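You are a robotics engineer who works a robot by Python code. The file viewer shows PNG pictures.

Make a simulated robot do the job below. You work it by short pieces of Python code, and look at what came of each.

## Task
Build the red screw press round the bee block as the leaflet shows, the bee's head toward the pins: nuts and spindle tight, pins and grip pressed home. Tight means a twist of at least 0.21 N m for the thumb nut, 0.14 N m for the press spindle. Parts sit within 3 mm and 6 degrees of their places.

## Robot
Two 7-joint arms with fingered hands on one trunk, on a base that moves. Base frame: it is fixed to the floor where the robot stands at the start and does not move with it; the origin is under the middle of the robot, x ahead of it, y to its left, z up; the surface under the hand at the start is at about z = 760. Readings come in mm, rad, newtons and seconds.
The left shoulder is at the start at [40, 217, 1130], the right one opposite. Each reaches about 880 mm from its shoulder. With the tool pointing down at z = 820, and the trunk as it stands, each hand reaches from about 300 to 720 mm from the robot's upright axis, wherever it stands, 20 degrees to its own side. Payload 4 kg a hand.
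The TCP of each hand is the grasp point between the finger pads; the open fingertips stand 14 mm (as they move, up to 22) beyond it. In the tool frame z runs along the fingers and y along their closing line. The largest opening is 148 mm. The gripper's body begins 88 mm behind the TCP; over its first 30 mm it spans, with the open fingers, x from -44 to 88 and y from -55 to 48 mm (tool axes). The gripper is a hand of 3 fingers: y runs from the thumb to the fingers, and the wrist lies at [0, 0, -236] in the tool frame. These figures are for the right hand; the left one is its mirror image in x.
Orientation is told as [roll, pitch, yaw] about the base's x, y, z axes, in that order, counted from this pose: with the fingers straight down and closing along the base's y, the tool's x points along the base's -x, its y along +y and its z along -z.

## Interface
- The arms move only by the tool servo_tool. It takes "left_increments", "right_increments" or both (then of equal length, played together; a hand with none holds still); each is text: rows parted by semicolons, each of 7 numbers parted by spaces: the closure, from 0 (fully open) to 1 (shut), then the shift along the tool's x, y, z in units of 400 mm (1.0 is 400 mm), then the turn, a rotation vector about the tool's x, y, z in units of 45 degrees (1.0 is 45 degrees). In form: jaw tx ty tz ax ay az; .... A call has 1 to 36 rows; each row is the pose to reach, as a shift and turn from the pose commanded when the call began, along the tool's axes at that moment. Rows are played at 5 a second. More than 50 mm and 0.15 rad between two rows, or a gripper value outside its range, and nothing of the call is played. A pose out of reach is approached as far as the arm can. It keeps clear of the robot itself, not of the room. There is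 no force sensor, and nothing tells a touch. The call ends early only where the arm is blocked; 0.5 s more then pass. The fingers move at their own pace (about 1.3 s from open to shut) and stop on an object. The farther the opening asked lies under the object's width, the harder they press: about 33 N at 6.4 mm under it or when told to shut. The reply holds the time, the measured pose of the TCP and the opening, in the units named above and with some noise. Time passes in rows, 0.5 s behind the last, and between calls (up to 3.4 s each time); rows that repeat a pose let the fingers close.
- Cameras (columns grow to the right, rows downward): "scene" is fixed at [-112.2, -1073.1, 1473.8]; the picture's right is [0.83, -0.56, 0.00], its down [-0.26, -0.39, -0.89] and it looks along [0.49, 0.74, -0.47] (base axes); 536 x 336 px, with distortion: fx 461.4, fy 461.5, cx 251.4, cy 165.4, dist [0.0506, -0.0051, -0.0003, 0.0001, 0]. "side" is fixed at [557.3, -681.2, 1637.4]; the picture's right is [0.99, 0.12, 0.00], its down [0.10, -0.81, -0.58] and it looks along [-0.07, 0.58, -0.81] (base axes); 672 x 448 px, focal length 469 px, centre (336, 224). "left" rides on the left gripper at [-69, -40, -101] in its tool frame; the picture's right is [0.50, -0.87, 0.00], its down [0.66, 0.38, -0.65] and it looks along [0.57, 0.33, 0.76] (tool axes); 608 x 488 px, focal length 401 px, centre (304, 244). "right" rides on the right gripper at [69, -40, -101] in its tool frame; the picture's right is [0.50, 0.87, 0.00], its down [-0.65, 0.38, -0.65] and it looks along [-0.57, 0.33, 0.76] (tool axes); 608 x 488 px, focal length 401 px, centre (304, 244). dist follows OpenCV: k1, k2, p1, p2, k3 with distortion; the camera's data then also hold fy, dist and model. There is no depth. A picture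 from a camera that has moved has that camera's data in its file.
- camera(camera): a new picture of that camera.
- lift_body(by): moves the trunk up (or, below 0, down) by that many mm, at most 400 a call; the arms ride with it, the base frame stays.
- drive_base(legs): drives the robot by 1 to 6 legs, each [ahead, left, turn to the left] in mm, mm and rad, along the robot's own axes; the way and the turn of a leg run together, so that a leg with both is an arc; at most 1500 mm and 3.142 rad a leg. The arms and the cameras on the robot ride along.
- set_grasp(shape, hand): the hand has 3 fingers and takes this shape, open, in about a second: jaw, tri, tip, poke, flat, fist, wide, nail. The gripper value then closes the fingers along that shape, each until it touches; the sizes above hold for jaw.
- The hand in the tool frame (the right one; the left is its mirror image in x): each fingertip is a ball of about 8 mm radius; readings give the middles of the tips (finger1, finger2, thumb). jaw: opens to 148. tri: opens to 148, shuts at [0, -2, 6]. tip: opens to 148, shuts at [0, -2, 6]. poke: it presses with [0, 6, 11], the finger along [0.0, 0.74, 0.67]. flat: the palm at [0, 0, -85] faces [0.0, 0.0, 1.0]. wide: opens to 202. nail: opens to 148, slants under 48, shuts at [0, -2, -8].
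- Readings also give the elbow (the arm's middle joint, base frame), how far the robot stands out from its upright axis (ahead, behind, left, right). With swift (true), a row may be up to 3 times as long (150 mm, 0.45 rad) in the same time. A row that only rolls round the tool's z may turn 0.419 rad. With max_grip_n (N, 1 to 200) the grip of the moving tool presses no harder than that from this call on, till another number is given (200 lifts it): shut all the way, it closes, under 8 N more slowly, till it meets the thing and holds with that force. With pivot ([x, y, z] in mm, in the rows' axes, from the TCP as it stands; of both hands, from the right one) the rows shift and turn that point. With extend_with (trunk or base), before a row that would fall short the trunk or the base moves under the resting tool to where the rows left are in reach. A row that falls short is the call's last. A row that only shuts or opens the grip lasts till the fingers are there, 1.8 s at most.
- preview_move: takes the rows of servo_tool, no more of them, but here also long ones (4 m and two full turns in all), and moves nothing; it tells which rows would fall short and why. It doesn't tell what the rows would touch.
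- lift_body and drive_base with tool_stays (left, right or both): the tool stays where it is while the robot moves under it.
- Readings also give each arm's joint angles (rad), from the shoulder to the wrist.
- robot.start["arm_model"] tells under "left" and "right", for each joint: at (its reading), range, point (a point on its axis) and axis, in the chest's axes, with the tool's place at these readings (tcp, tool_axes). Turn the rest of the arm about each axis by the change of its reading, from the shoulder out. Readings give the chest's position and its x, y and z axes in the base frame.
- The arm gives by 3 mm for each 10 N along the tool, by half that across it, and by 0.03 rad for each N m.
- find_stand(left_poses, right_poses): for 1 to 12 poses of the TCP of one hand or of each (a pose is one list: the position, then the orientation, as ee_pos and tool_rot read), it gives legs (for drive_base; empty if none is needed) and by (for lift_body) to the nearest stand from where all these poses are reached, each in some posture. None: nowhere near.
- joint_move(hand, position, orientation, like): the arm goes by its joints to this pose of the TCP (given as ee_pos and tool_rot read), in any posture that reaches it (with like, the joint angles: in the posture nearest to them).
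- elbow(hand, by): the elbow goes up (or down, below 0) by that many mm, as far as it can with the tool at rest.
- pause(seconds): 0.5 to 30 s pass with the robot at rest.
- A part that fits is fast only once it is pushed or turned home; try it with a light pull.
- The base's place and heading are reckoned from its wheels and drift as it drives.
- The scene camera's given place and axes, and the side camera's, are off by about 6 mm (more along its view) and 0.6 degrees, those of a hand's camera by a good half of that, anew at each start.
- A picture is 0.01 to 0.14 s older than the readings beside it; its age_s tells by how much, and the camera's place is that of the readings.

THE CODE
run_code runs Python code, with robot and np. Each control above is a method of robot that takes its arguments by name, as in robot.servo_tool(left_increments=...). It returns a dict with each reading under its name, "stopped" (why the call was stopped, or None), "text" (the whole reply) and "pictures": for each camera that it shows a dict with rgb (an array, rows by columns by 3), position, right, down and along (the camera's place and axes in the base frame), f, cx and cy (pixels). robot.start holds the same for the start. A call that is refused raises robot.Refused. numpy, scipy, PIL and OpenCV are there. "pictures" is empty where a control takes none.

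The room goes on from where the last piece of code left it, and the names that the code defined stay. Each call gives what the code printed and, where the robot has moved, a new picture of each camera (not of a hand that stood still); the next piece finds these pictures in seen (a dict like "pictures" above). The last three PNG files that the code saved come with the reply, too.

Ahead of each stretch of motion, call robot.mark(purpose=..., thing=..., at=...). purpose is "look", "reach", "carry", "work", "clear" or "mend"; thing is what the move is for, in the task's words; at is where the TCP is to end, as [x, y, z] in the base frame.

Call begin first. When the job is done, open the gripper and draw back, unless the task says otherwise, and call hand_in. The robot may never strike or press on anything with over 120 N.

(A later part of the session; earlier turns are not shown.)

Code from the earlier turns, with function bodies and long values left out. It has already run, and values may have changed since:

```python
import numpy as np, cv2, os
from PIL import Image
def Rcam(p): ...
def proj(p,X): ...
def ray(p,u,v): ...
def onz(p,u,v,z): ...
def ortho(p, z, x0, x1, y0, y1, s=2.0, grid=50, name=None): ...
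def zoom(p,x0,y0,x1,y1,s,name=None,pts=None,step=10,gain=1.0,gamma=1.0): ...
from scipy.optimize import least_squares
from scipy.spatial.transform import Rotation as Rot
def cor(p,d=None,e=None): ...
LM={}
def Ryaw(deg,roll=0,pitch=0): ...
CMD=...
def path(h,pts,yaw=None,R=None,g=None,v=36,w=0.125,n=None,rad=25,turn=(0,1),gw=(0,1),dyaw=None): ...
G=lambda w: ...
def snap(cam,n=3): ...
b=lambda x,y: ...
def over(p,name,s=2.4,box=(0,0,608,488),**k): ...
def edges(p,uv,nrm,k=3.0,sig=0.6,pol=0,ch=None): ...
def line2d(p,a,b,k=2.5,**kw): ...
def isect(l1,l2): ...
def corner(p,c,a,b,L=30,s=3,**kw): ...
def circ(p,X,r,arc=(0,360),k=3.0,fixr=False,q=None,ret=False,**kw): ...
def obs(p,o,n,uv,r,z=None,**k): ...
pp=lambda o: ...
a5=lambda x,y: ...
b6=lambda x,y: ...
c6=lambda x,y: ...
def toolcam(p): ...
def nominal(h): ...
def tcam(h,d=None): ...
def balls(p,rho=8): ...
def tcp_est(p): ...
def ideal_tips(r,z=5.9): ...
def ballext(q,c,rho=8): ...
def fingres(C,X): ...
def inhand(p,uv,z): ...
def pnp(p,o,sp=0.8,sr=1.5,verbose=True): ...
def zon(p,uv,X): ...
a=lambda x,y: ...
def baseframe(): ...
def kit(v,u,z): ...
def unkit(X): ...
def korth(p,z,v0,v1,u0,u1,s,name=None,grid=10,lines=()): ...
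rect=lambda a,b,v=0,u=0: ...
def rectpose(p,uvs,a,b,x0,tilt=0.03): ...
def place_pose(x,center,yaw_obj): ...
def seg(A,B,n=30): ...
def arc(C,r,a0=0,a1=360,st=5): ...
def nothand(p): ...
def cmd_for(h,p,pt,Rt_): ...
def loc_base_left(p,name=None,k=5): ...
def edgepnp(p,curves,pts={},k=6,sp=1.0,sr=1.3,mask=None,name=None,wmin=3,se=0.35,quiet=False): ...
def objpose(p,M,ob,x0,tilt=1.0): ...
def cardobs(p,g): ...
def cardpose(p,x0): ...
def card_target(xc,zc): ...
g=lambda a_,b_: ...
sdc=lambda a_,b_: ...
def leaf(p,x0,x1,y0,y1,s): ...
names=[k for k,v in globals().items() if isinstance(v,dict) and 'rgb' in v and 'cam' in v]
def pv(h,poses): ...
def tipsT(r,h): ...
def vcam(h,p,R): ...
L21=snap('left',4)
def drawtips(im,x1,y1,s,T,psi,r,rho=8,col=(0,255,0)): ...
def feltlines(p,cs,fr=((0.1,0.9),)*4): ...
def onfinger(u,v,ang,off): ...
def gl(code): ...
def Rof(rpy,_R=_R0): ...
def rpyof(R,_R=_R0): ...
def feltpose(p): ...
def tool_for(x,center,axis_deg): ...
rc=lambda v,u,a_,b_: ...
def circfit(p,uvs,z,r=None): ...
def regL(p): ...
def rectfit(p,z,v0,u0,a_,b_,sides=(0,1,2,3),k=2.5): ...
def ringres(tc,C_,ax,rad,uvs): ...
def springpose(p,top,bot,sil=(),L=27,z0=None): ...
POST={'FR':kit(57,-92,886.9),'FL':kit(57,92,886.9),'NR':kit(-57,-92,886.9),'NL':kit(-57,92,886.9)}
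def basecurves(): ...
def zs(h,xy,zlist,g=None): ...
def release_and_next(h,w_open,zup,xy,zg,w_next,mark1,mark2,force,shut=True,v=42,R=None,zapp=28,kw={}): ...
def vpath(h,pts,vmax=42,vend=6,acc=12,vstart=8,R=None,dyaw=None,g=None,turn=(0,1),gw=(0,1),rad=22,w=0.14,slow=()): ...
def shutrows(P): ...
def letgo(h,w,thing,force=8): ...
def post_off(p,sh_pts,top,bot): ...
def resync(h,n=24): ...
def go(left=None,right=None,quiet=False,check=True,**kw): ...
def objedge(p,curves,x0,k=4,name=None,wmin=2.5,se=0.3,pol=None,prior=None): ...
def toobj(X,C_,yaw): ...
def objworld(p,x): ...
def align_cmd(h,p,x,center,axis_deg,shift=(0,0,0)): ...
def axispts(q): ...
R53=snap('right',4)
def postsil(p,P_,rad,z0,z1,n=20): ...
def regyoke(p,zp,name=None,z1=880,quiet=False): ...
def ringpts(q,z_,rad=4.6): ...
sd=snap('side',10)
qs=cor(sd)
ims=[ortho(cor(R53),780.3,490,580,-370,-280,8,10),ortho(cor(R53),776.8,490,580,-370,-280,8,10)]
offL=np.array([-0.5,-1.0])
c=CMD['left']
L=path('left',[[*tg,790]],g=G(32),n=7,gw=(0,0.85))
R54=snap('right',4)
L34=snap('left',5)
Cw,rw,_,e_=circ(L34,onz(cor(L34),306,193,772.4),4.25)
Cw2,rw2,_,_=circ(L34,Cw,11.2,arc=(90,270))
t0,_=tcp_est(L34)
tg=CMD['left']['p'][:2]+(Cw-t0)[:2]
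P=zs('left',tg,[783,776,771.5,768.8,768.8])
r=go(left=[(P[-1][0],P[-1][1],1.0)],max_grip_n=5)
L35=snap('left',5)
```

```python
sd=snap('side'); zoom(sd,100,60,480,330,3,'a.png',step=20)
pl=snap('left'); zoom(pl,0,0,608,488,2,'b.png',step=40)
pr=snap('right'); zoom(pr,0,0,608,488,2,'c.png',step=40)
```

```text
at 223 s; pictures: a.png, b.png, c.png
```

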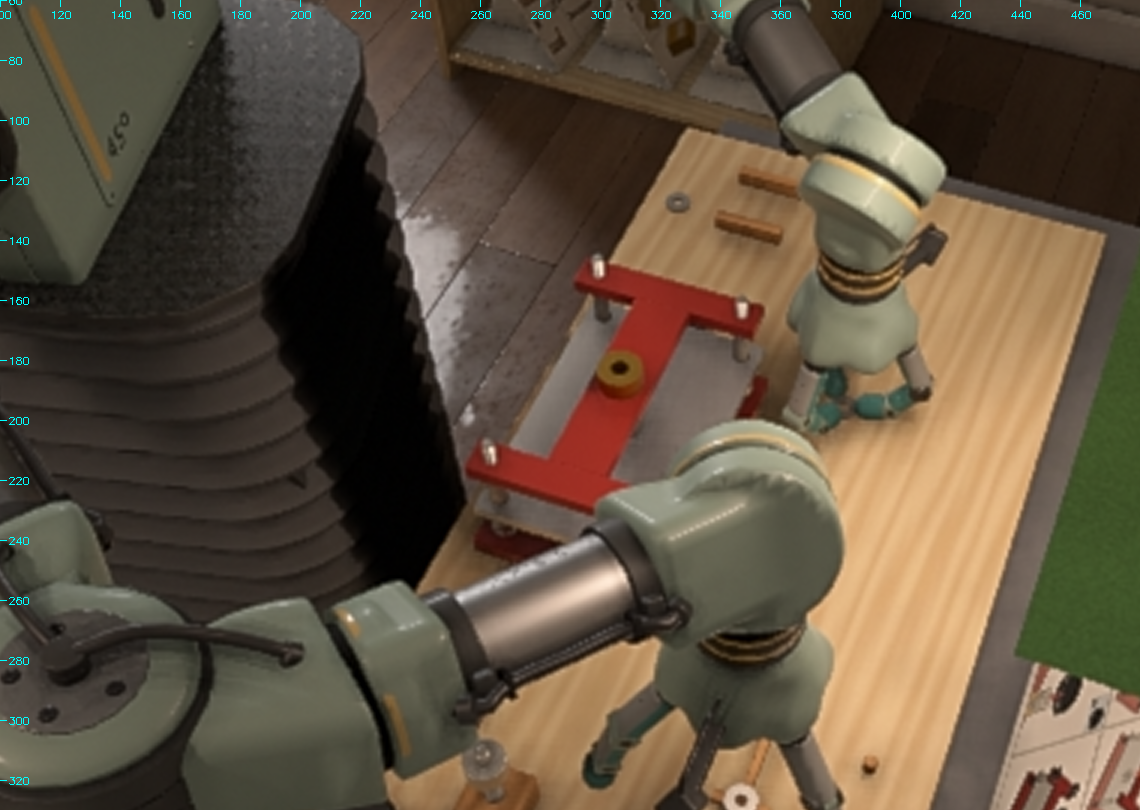

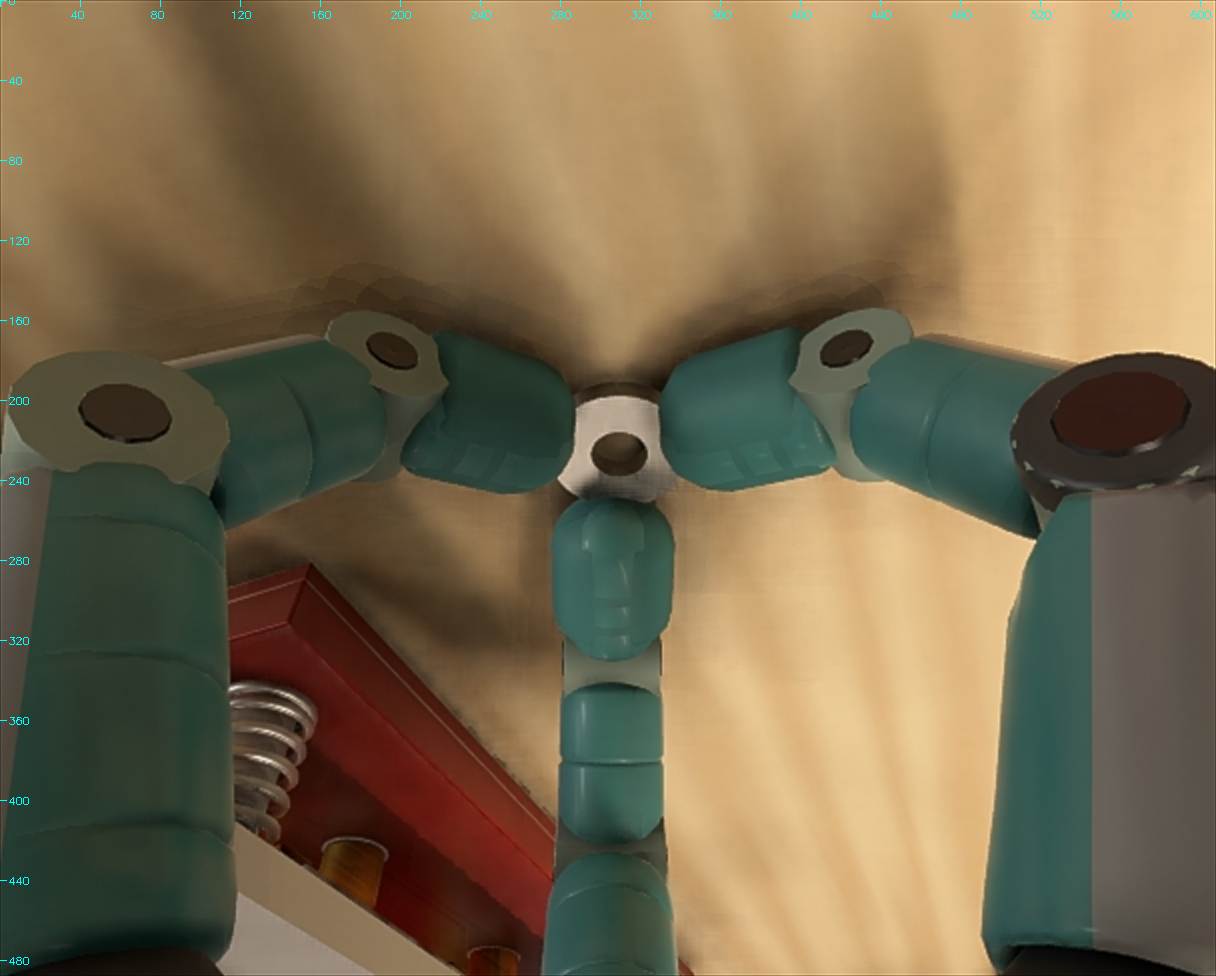

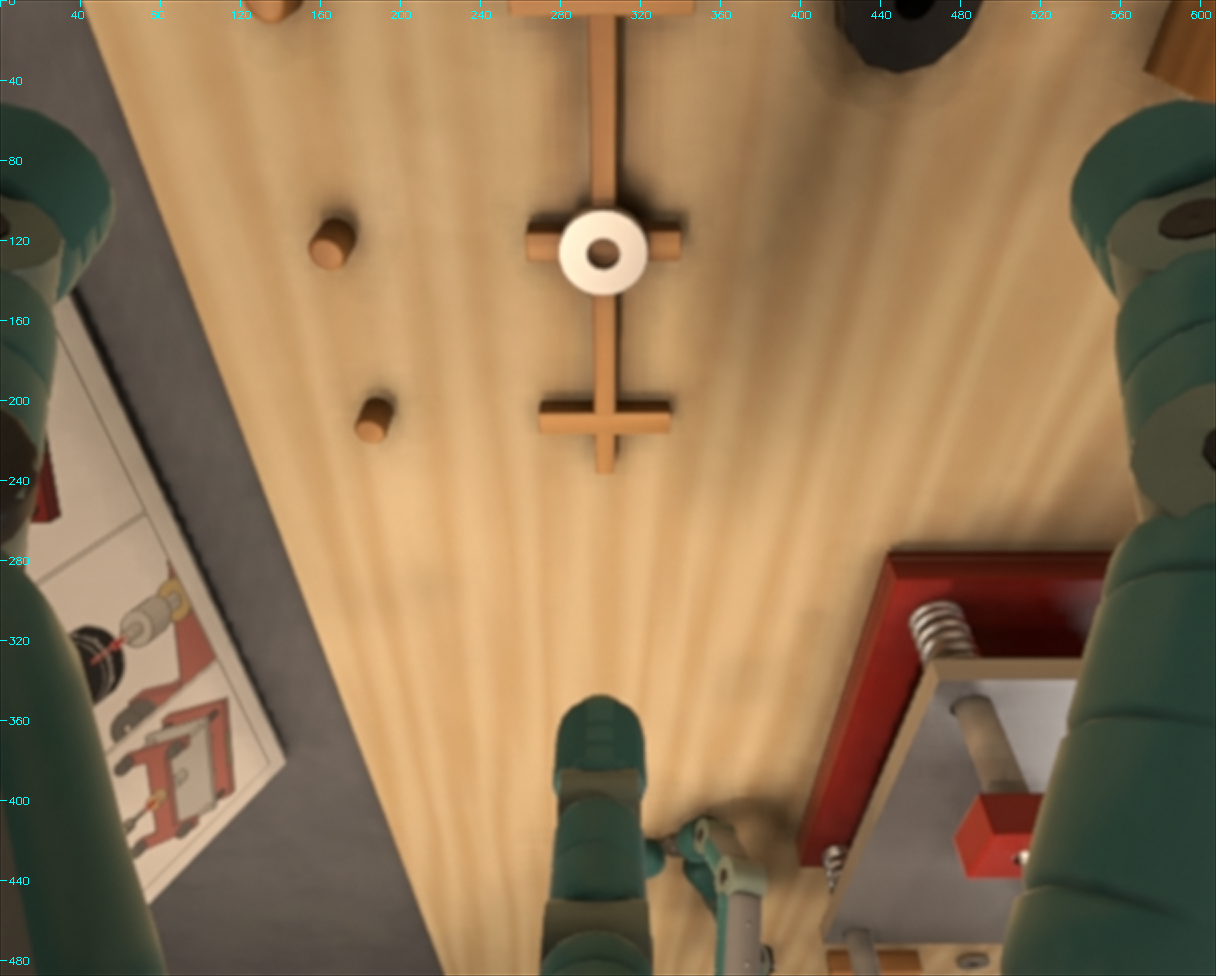

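```python
c=CMD['left']
robot.mark(purpose='carry',thing='washer',at=[494.8,12.4,872])
r=go(left=zs('left',c['p'][:2],[776.8,784.8,792.8,800.8,808.8]),max_grip_n=5)
print(tipsT(r,'left'))
L36=snap('left'); zoom(L36,230,160,390,290,7,'a.png',step=10); zoom(L36,0,0,608,488,2,'b.png',step=40)
```

```text
left pos [575.9  16.9 809.2] err [0.37 0.19 0.4 ] yaw 83.7 rot err mrad [ 4.19  1.56 -5.07] width 17.0 tips [[-13.2, 7.8, -9.0], [12.4, 8.9, -8.1], [-0.2, -17.4, -9.2]] q [1.44, 0.14, -1.627, 1.157, -2.201, 1.747, 0.38]
(array([15.3, 15.3, 17.4]), array([149.,  36., -91.]), array([-9. , -8.1, -9.2]))
at 224 s; pictures: scene, left, side, a.png, b.png
```

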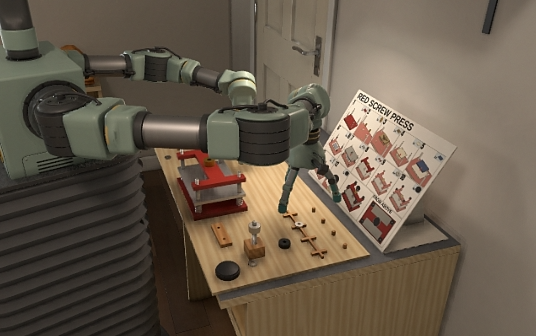

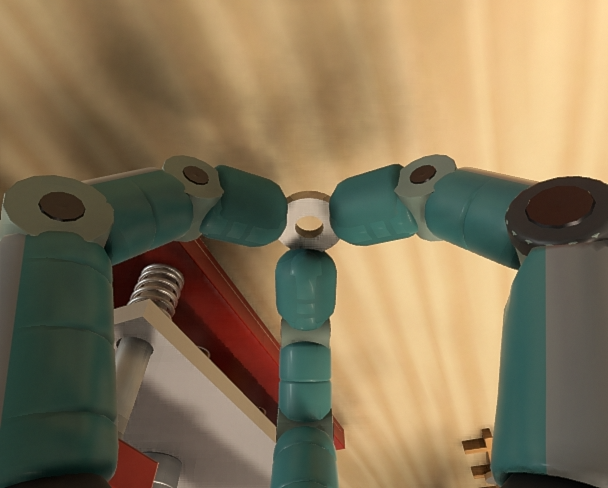

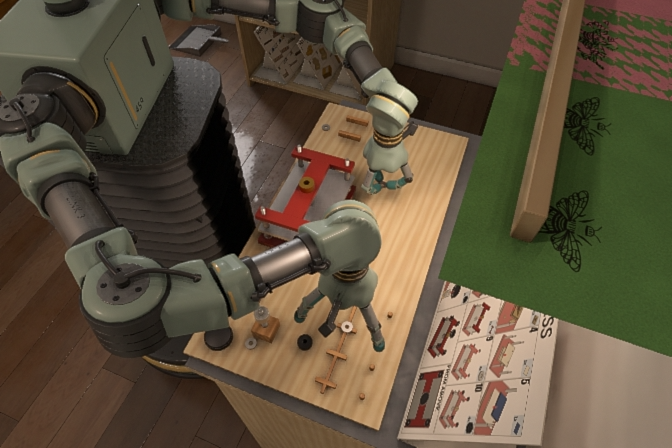

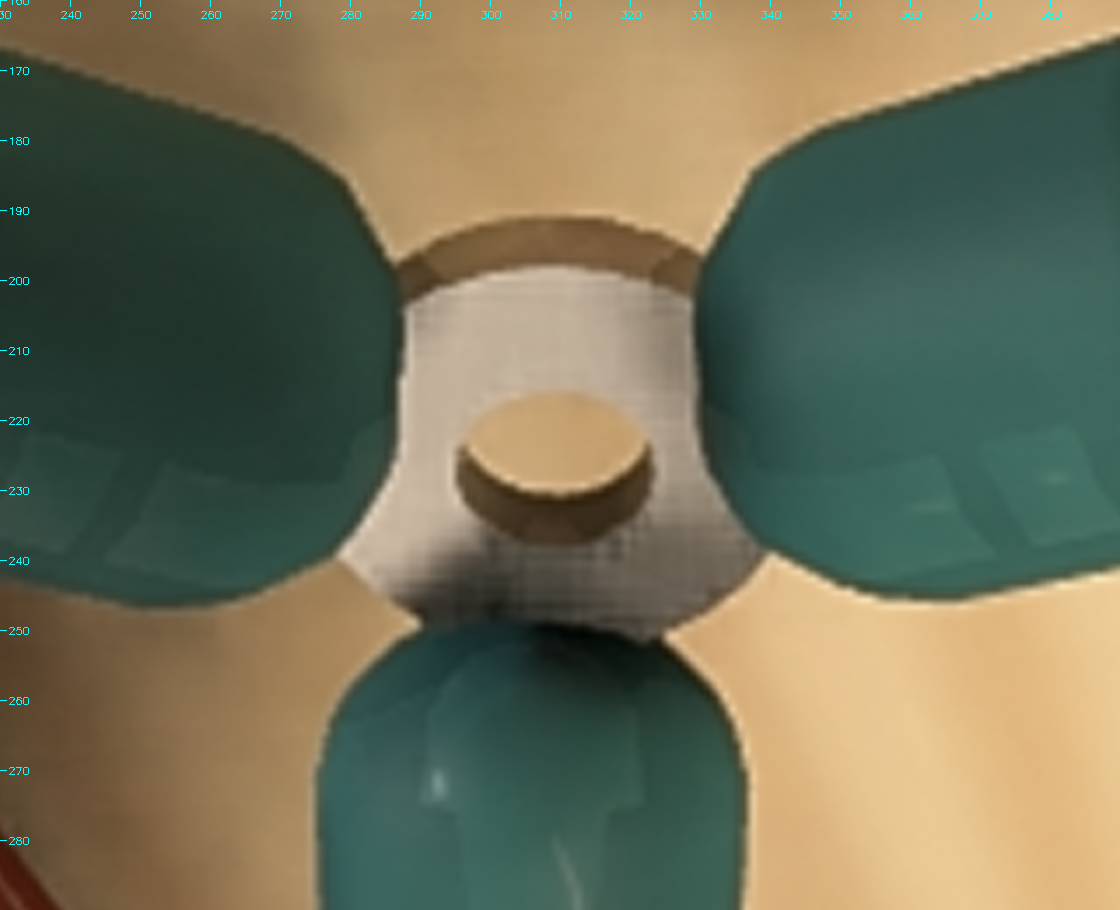

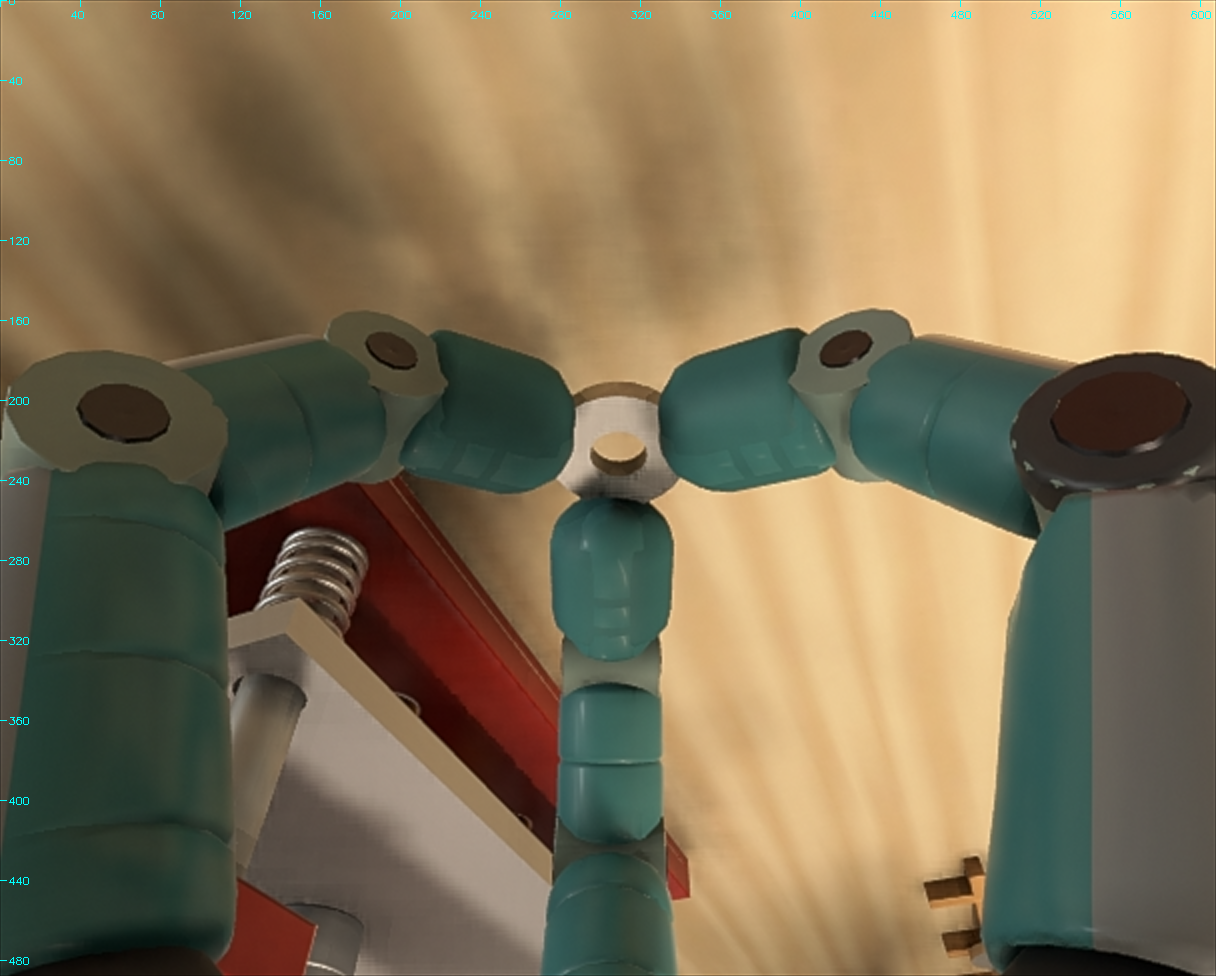

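```python
print(tcam('left')['position'],tcam('right')['position'])
```

```text
[ -68.62  -38.84 -100.85] [ 70.61 -38.13 -97.26]
at 224 s; pictures: none, as the robot has not moved
```

```python
def discpose(p,c0,dims,sd=(0.1,0.3,0.5),tilt0=(0,0),k=3.5,name=None,box=(240,160,380,290),arcs=None,zsd=3,tsd=0.15,wmin=2.5,dil=7):
    """ring-shaped part in the tool frame: c0 = centre of its top face, dims=(ro,ri,th)"""
    tc=tcam(p['cam']); a0=np.degrees(np.arctan2(*(tc['position'][:2]-np.array(c0)[:2])[::-1]))
    arcs=arcs or [(0,0,-180,180),(0,1,-65,65),(1,0,-180,180),(1,1,135,225)]
    th=np.concatenate([np.radians(a0+np.arange(a,b,4. if i==0 else 8.)) for i,j,a,b in arcs])
    gi=np.concatenate([[n]*len(np.arange(a,b,4. if i==0 else 8.)) for n,(i,j,a,b) in enumerate(arcs)])
    ii=np.array([a[0] for a in arcs])[gi]; jj=np.array([a[1] for a in arcs])[gi]
    def W(x,t):
        r_=np.where(ii==0,x[5],x[6]); Y=np.c_[r_*np.cos(t),r_*np.sin(t),jj*x[7]]
        return proj(tc,Rot.from_rotvec([x[3],x[4],0]).apply(Y)+x[:3])
    x0=np.r_[c0,tilt0,dims]; x=x0.copy(); S=np.r_[5,5,zsd,tsd,tsd,sd]
    im=np.asarray(p['rgb']); teal=cv2.dilate(((im[...,1]>im[...,0]+4)&(im[...,1]>18)).astype(np.uint8),np.ones((dil,dil)))
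    for it,kk in enumerate((k,k*0.7,2,1.6)):
        uv=W(x,th); t_=W(x,th+1e-3)-uv; t_/=np.linalg.norm(t_,axis=1)[:,None]; N=np.c_[t_[:,1],-t_[:,0]]
        E_,w=edges(p,uv,N,kk); m=(w>wmin)&(teal[np.clip(uv[:,1].astype(int),0,487),np.clip(uv[:,0].astype(int),0,607)]==0)
        cnt=np.bincount(gi[m],minlength=len(arcs))[gi[m]]; Wt=np.sqrt(np.minimum(1,8/cnt))/0.2
        for j in range(4):
            r0=((W(x,th)-E_)*N).sum(1)[m]; rw=1/np.sqrt(1+(r0/(2.0 if it==0 else 0.5))**2)
            s_=least_squares(lambda y:np.r_[((W(y,th)-E_)*N).sum(1)[m]*Wt*rw,(y-x0)/S],x); x=s_.x
    res=((W(x,th)-E_)*N).sum(1); cov=np.linalg.inv(s_.jac.T@s_.jac)
    print('top centre',x[:3],'tilt deg',np.degrees(x[3:5]),'dims',x[5:],'sd',np.sqrt(np.diag(cov))*[1,1,1,57,57,1,1,1],[(i,int((m&(gi==i)).sum()),round(float(np.median(np.abs(res[m&(gi==i)]))),2)) for i in range(len(arcs)) if (m&(gi==i)).any()])
    if name: zoom(p,*box,7,name,W(x,th)[m],step=10)
    return x
xw=discpose(L36,[-0.2,-1.3,-3.6],(11.05,4.4,3.3),name='a.png')
xw2=discpose(L36,[-0.2,-1.3,-3.6],(11.05,4.4,3.3),sd=(1,1,1),zsd=0.05)
print(np.round(proj(tcam('left'),xw[:3]),2))
```

```text
top centre [ 0.23 -1.02 -2.68] tilt deg [0.86 0.2 ] dims [11.03  4.45  3.79] sd [0.75 0.41 1.06 0.46 0.67 0.09 0.05 0.12] [(0, 25, 0.1), (1, 17, 0.09), (2, 44, 0.14), (3, 12, 0.12)]
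top centre [-0.41 -1.37 -3.6 ] tilt deg [0.83 0.39] dims [10.91  4.4   3.77] sd [0.04 0.03 0.05 0.47 0.7  0.09 0.03 0.1 ] [(0, 25, 0.12), (1, 17, 0.1), (2, 44, 0.12), (3, 12, 0.12)]
[309.27 227.27]
at 224 s; pictures: a.png
```

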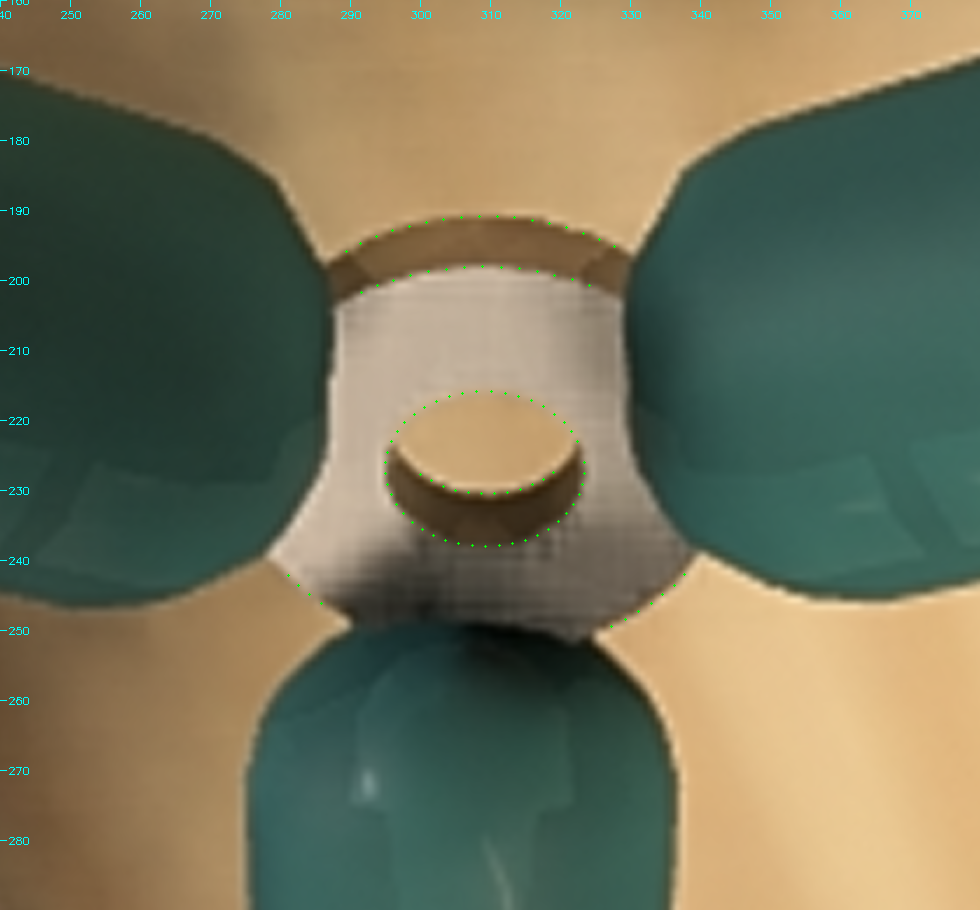

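```python
robot.mark(purpose='reach',thing='washer',at=[533.5,-324,777])
r=robot.set_grasp(shape='nail',hand='right'); LAST=r; CMD['right']['g']=0.0
Lp=vpath('left',[[575.5,16.7,912],[494.3,13.7,912]],vmax=30,vstart=10,vend=6,acc=8,rad=24)
Rp=vpath('right',[[533.4,-323.3,840],[533.4,-323.3,800]],vmax=12,vend=5,acc=6,g=G(32),gw=(0,0.55))
print(len(Lp),len(Rp))
robot.mark(purpose='carry',thing='washer',at=[494.3,13.7,872])
r=go(left=Lp,right=Rp,max_grip_n=5)
L37=snap('left'); R37=snap('right')
zoom(L37,180,80,440,300,4.5,'a.png',step=20); zoom(R37,180,80,440,300,4.5,'b.png',step=20)
print(tipsT(r,'right'))
```

```text
8 7
left pos [495.   15.1 911.4] err [ 0.7  1.4 -0.6] yaw 83.8 rot err mrad [ 4.08  0.57 -3.07] width 16.9 tips [[-13.2, 6.8, -7.8], [13.2, 7.6, -8.5], [0.3, -17.5, -7.9]] q [1.607, 0.257, -1.56, 1.611, -2.168, 1.939, 0.616]
right pos [ 532.6 -323.   799.9] err [-0.8  0.3 -0.1] yaw 46.1 rot err mrad [ 0.72 -0.69 -1.34] width 43.4 tips [[20.8, 11.5, -8.2], [-21.0, 11.6, -7.7], [0.3, -27.8, -7.3]] q [1.517, 0.848, -1.787, 1.539, -2.063, 1.559, 1.009]
(array([23.8, 24. , 27.8]), array([ 29., 151., -89.]), array([-8.2, -7.7, -7.3]))
at 227 s; pictures: scene, right, left, side, a.png, b.png
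```

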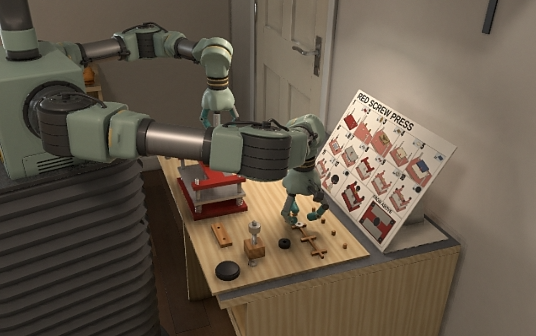

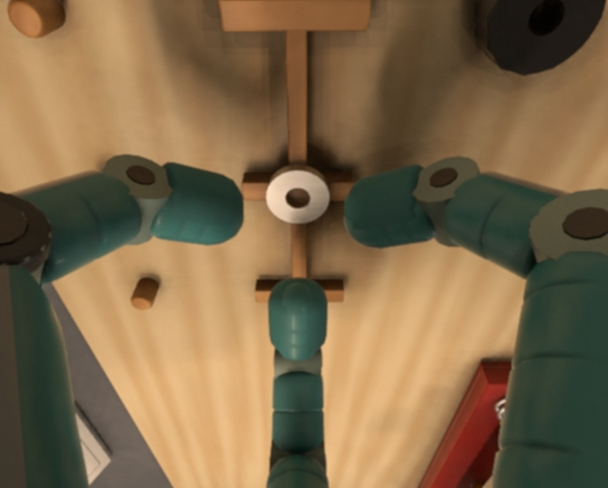

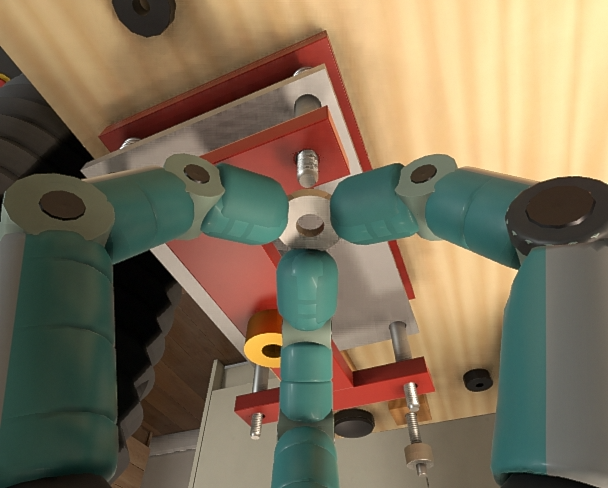

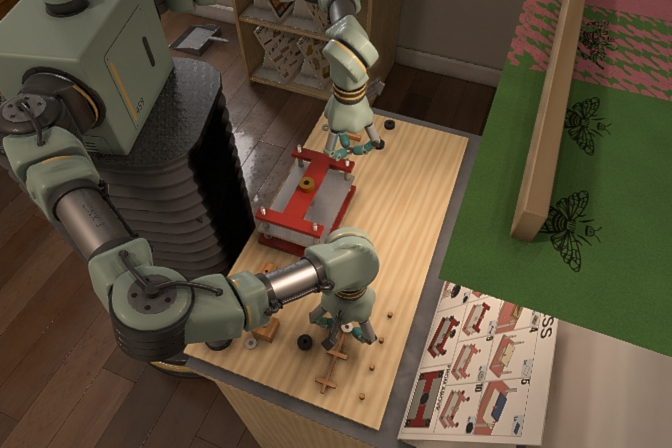

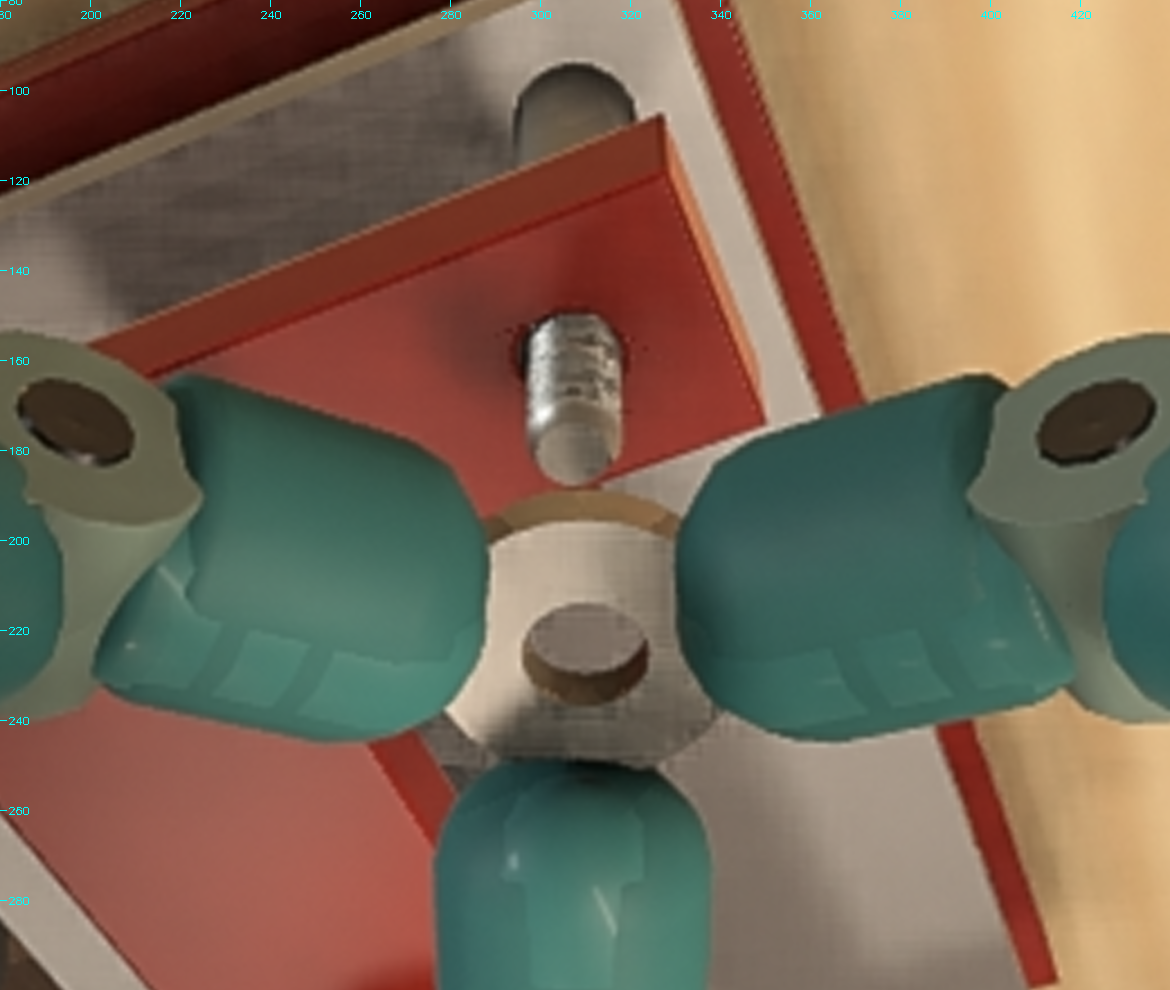

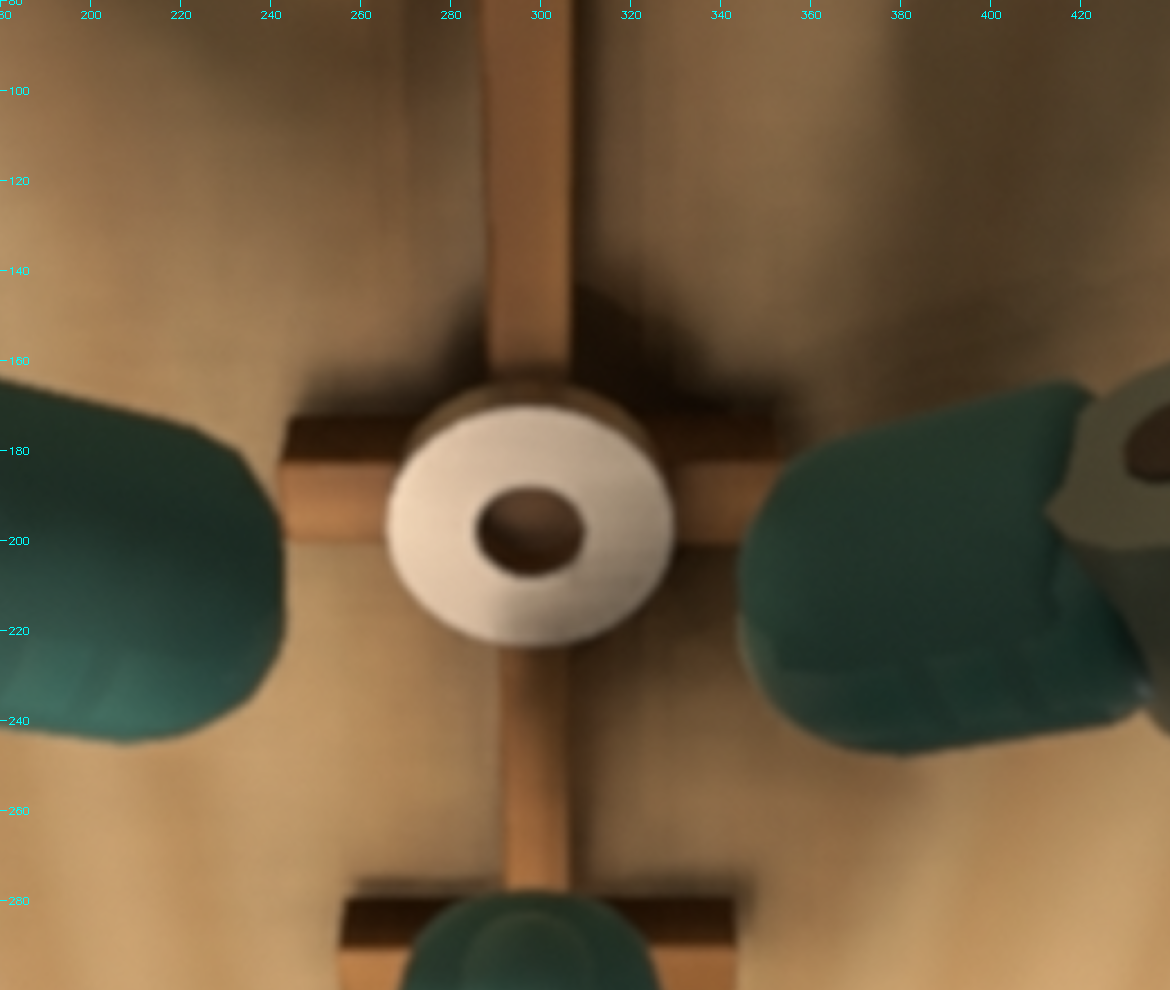

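```python
xw=discpose(L37,[0.2,-0.5,-2.7],(11.0,4.45,3.9),sd=(0.05,0.1,0.2),name='a.png')
xs=discpose(R37,[0,0,19.5],(11.0,4.45,3.9),sd=(0.05,0.1,0.2),name='b.png',box=(230,130,370,260),tsd=0.01,k=5,arcs=[(0,0,-180,180),(1,0,-180,180)])
print(tcp_est(L37)[0],tcp_est(R37)[0])
```

```text
top centre [-0.05 -1.47 -2.5 ] tilt deg [-0.53  2.23] dims [11.    4.45  3.92] sd [0.51 0.28 0.74 0.47 0.64 0.05 0.03 0.12] [(0, 24, 0.15), (1, 15, 0.13), (2, 43, 0.11), (3, 12, 0.09)]
top centre [ 1.26 -0.42 18.59] tilt deg [-0.28  0.01] dims [11.03  4.2   3.9 ] sd [0.37 0.2  0.62 0.4  0.39 0.05 0.03 0.2 ] [(0, 90, 0.03), (1, 45, 0.11)]
[494.37  14.14 911.49] [ 534.8  -322.25  799.11]
at 227 s; pictures: a.png, b.png
```

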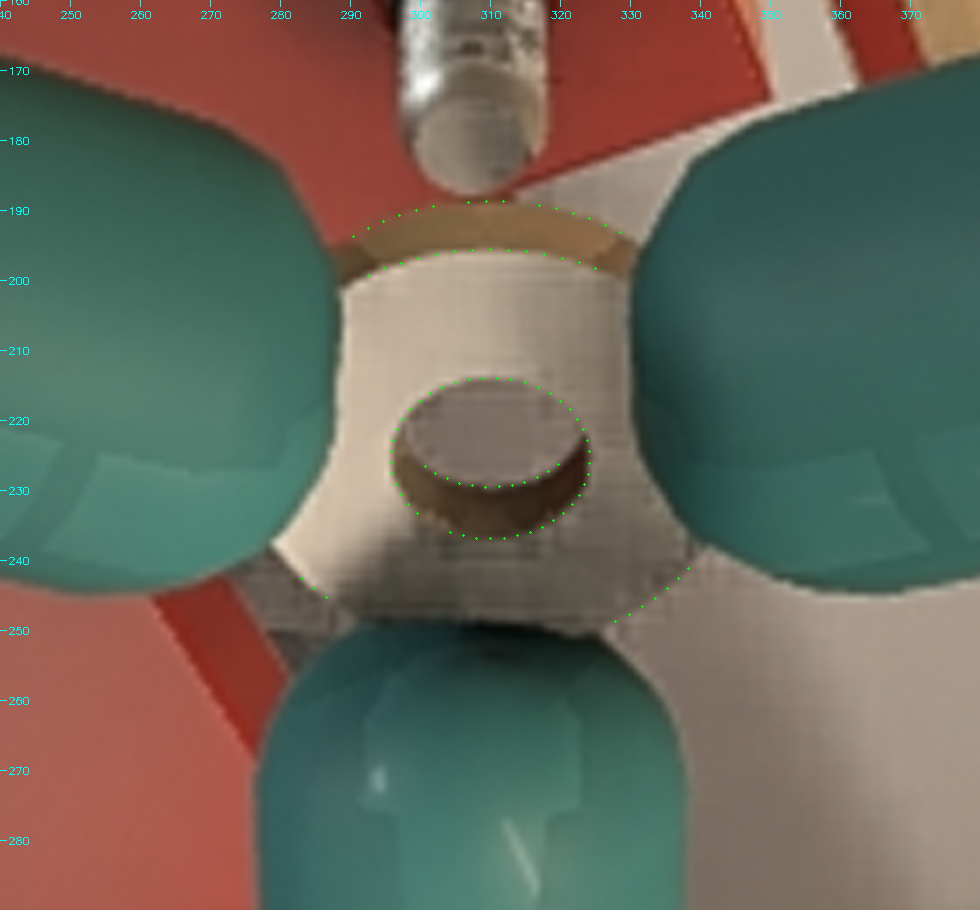

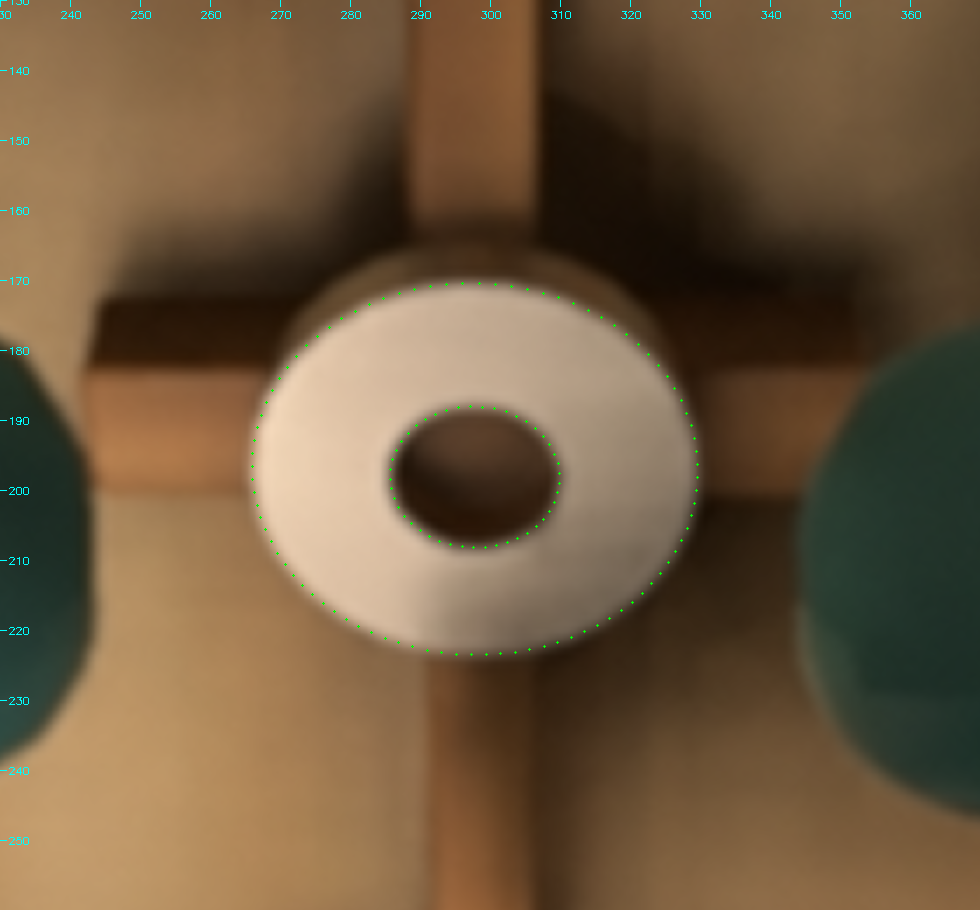

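```python
def tool_pt(h,u,v,zt):
    tc=tcam(h); d=ray(tc,u,v); return tc['position']+d*(zt-tc['position'][2])/d[2]
zoom(L37,285,140,335,195,18,'a.png',step=5)
for zt in (24.3,24.8,25.3): print(zt,tool_pt('left',307.4,180.6,zt))
for zt in (-2.5,-2.8): print(tool_pt('left',*proj(tcam('left'),xw[:3]),zt))
q=cor(L37); print(onz(q,307.4,180.6,886.9),POST['FL'])
print(tcp_est(L37)[1][:,2], CMD['left']['R'][:,2])
```

```text
24.3 [-0.12 -0.63 24.3 ]
24.8 [ 0.15 -0.47 24.8 ]
25.3 [ 0.42 -0.32 25.3 ]
[-0.06 -1.47 -2.5 ]
[-0.26 -1.58 -2.8 ]
[494.85  14.08 886.9 ] [494.77  12.4  886.9 ]
[-0.  0. -1.] [ 0.  0. -1.]
at 227 s; pictures: a.png
```

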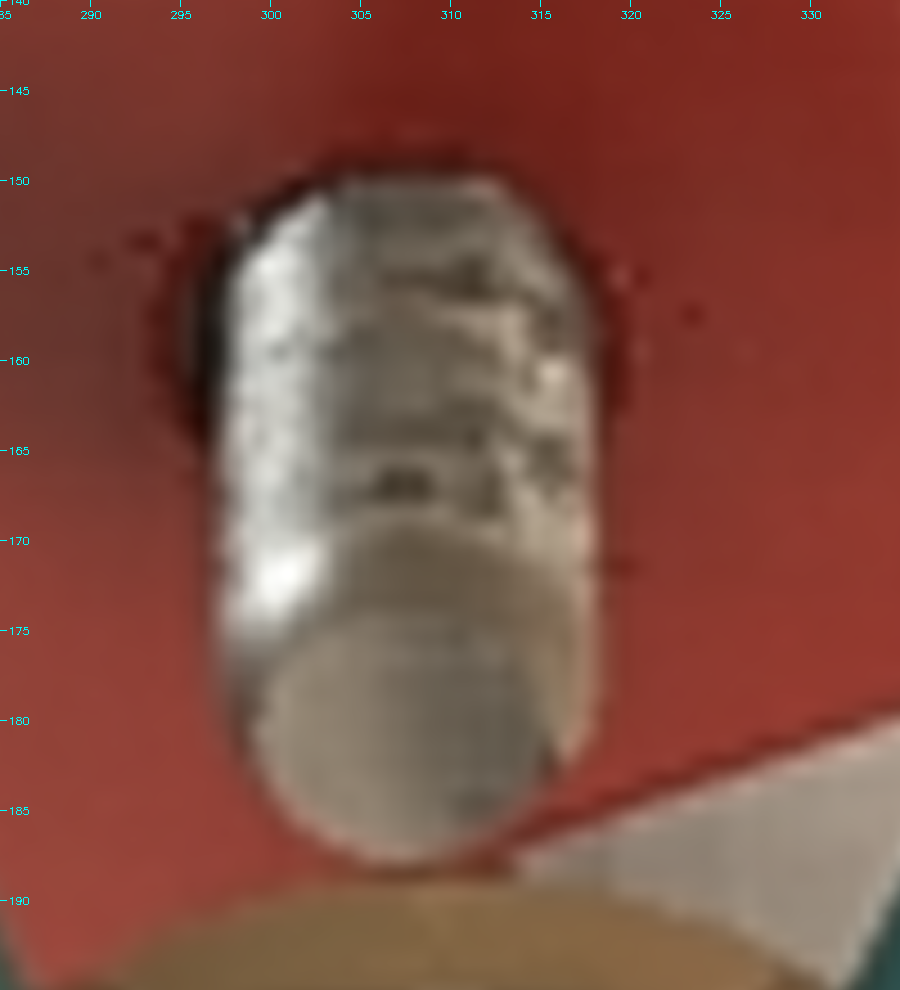

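```python
robot.mark(purpose='reach',thing='washer',at=[532.4,-323.7,777.5])
Lp=zs('left',(493.3,13.6),[907,901,895.5,891.5,889.8])
Rp=shutrows(zs('right',(532.4,-323.7),[794,787,781.5,778.5,777.4]))
r=go(left=Lp,right=Rp,max_grip_n=5)
L38=snap('left'); R38=snap('right')
print(tipsT(r,'right'))
xw=discpose(L38,[0,-1.4,-2.7],(10.95,4.42,3.9),sd=(0.05,0.1,0.2),name=None)
zoom(L38,260,160,360,260,10,'a.png',step=10)
xs=discpose(R38,[0,-1,-2.7],(11.0,4.25,3.9),sd=(0.05,0.1,0.2),name='b.png',box=(230,160,370,290),k=5)
```

```text
left pos [493.4  14.1 890.8] err [0.1 0.5 1. ] yaw 83.8 rot err mrad [ 4.19  1.56 -3.07] width 16.9 tips [[-13.2, 6.8, -7.8], [13.2, 7.6, -8.5], [0.3, -17.5, -7.9]] q [1.567, 0.257, -1.574, 1.614, -2.19, 1.906, 0.635]
right pos [ 533.1 -324.1  777.3] err [ 0.7 -0.4 -0.1] yaw 46.1 rot err mrad [ 0.72 -0.69 -1.34] width 16.6 tips [[12.5, 8.2, -7.6], [-14.4, 8.2, -8.3], [-0.5, -17.4, -8.3]] q [1.47, 0.841, -1.784, 1.518, -2.072, 1.515, 1.019]
(array([14.9, 16.6, 17.4]), array([ 33., 150., -92.]), array([-7.6, -8.3, -8.3]))
top centre [-0.59 -1.79 -3.29] tilt deg [-0.62  2.03] dims [10.95  4.41  3.87] sd [0.51 0.28 0.73 0.48 0.63 0.05 0.03 0.12] [(0, 24, 0.16), (1, 17, 0.17), (2, 45, 0.1), (3, 12, 0.14)]
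top centre [ 1.06 -1.7  -3.7 ] tilt deg [-0.07  0.21] dims [11.01  4.2   3.67] sd [0.57 0.3  0.76 0.46 0.6  0.05 0.03 0.1 ] [(0, 26, 0.09), (1, 17, 0.11), (2, 45, 0.09), (3, 6, 0.25)]
at 230 s; pictures: scene, right, left, side, a.png, b.png
```

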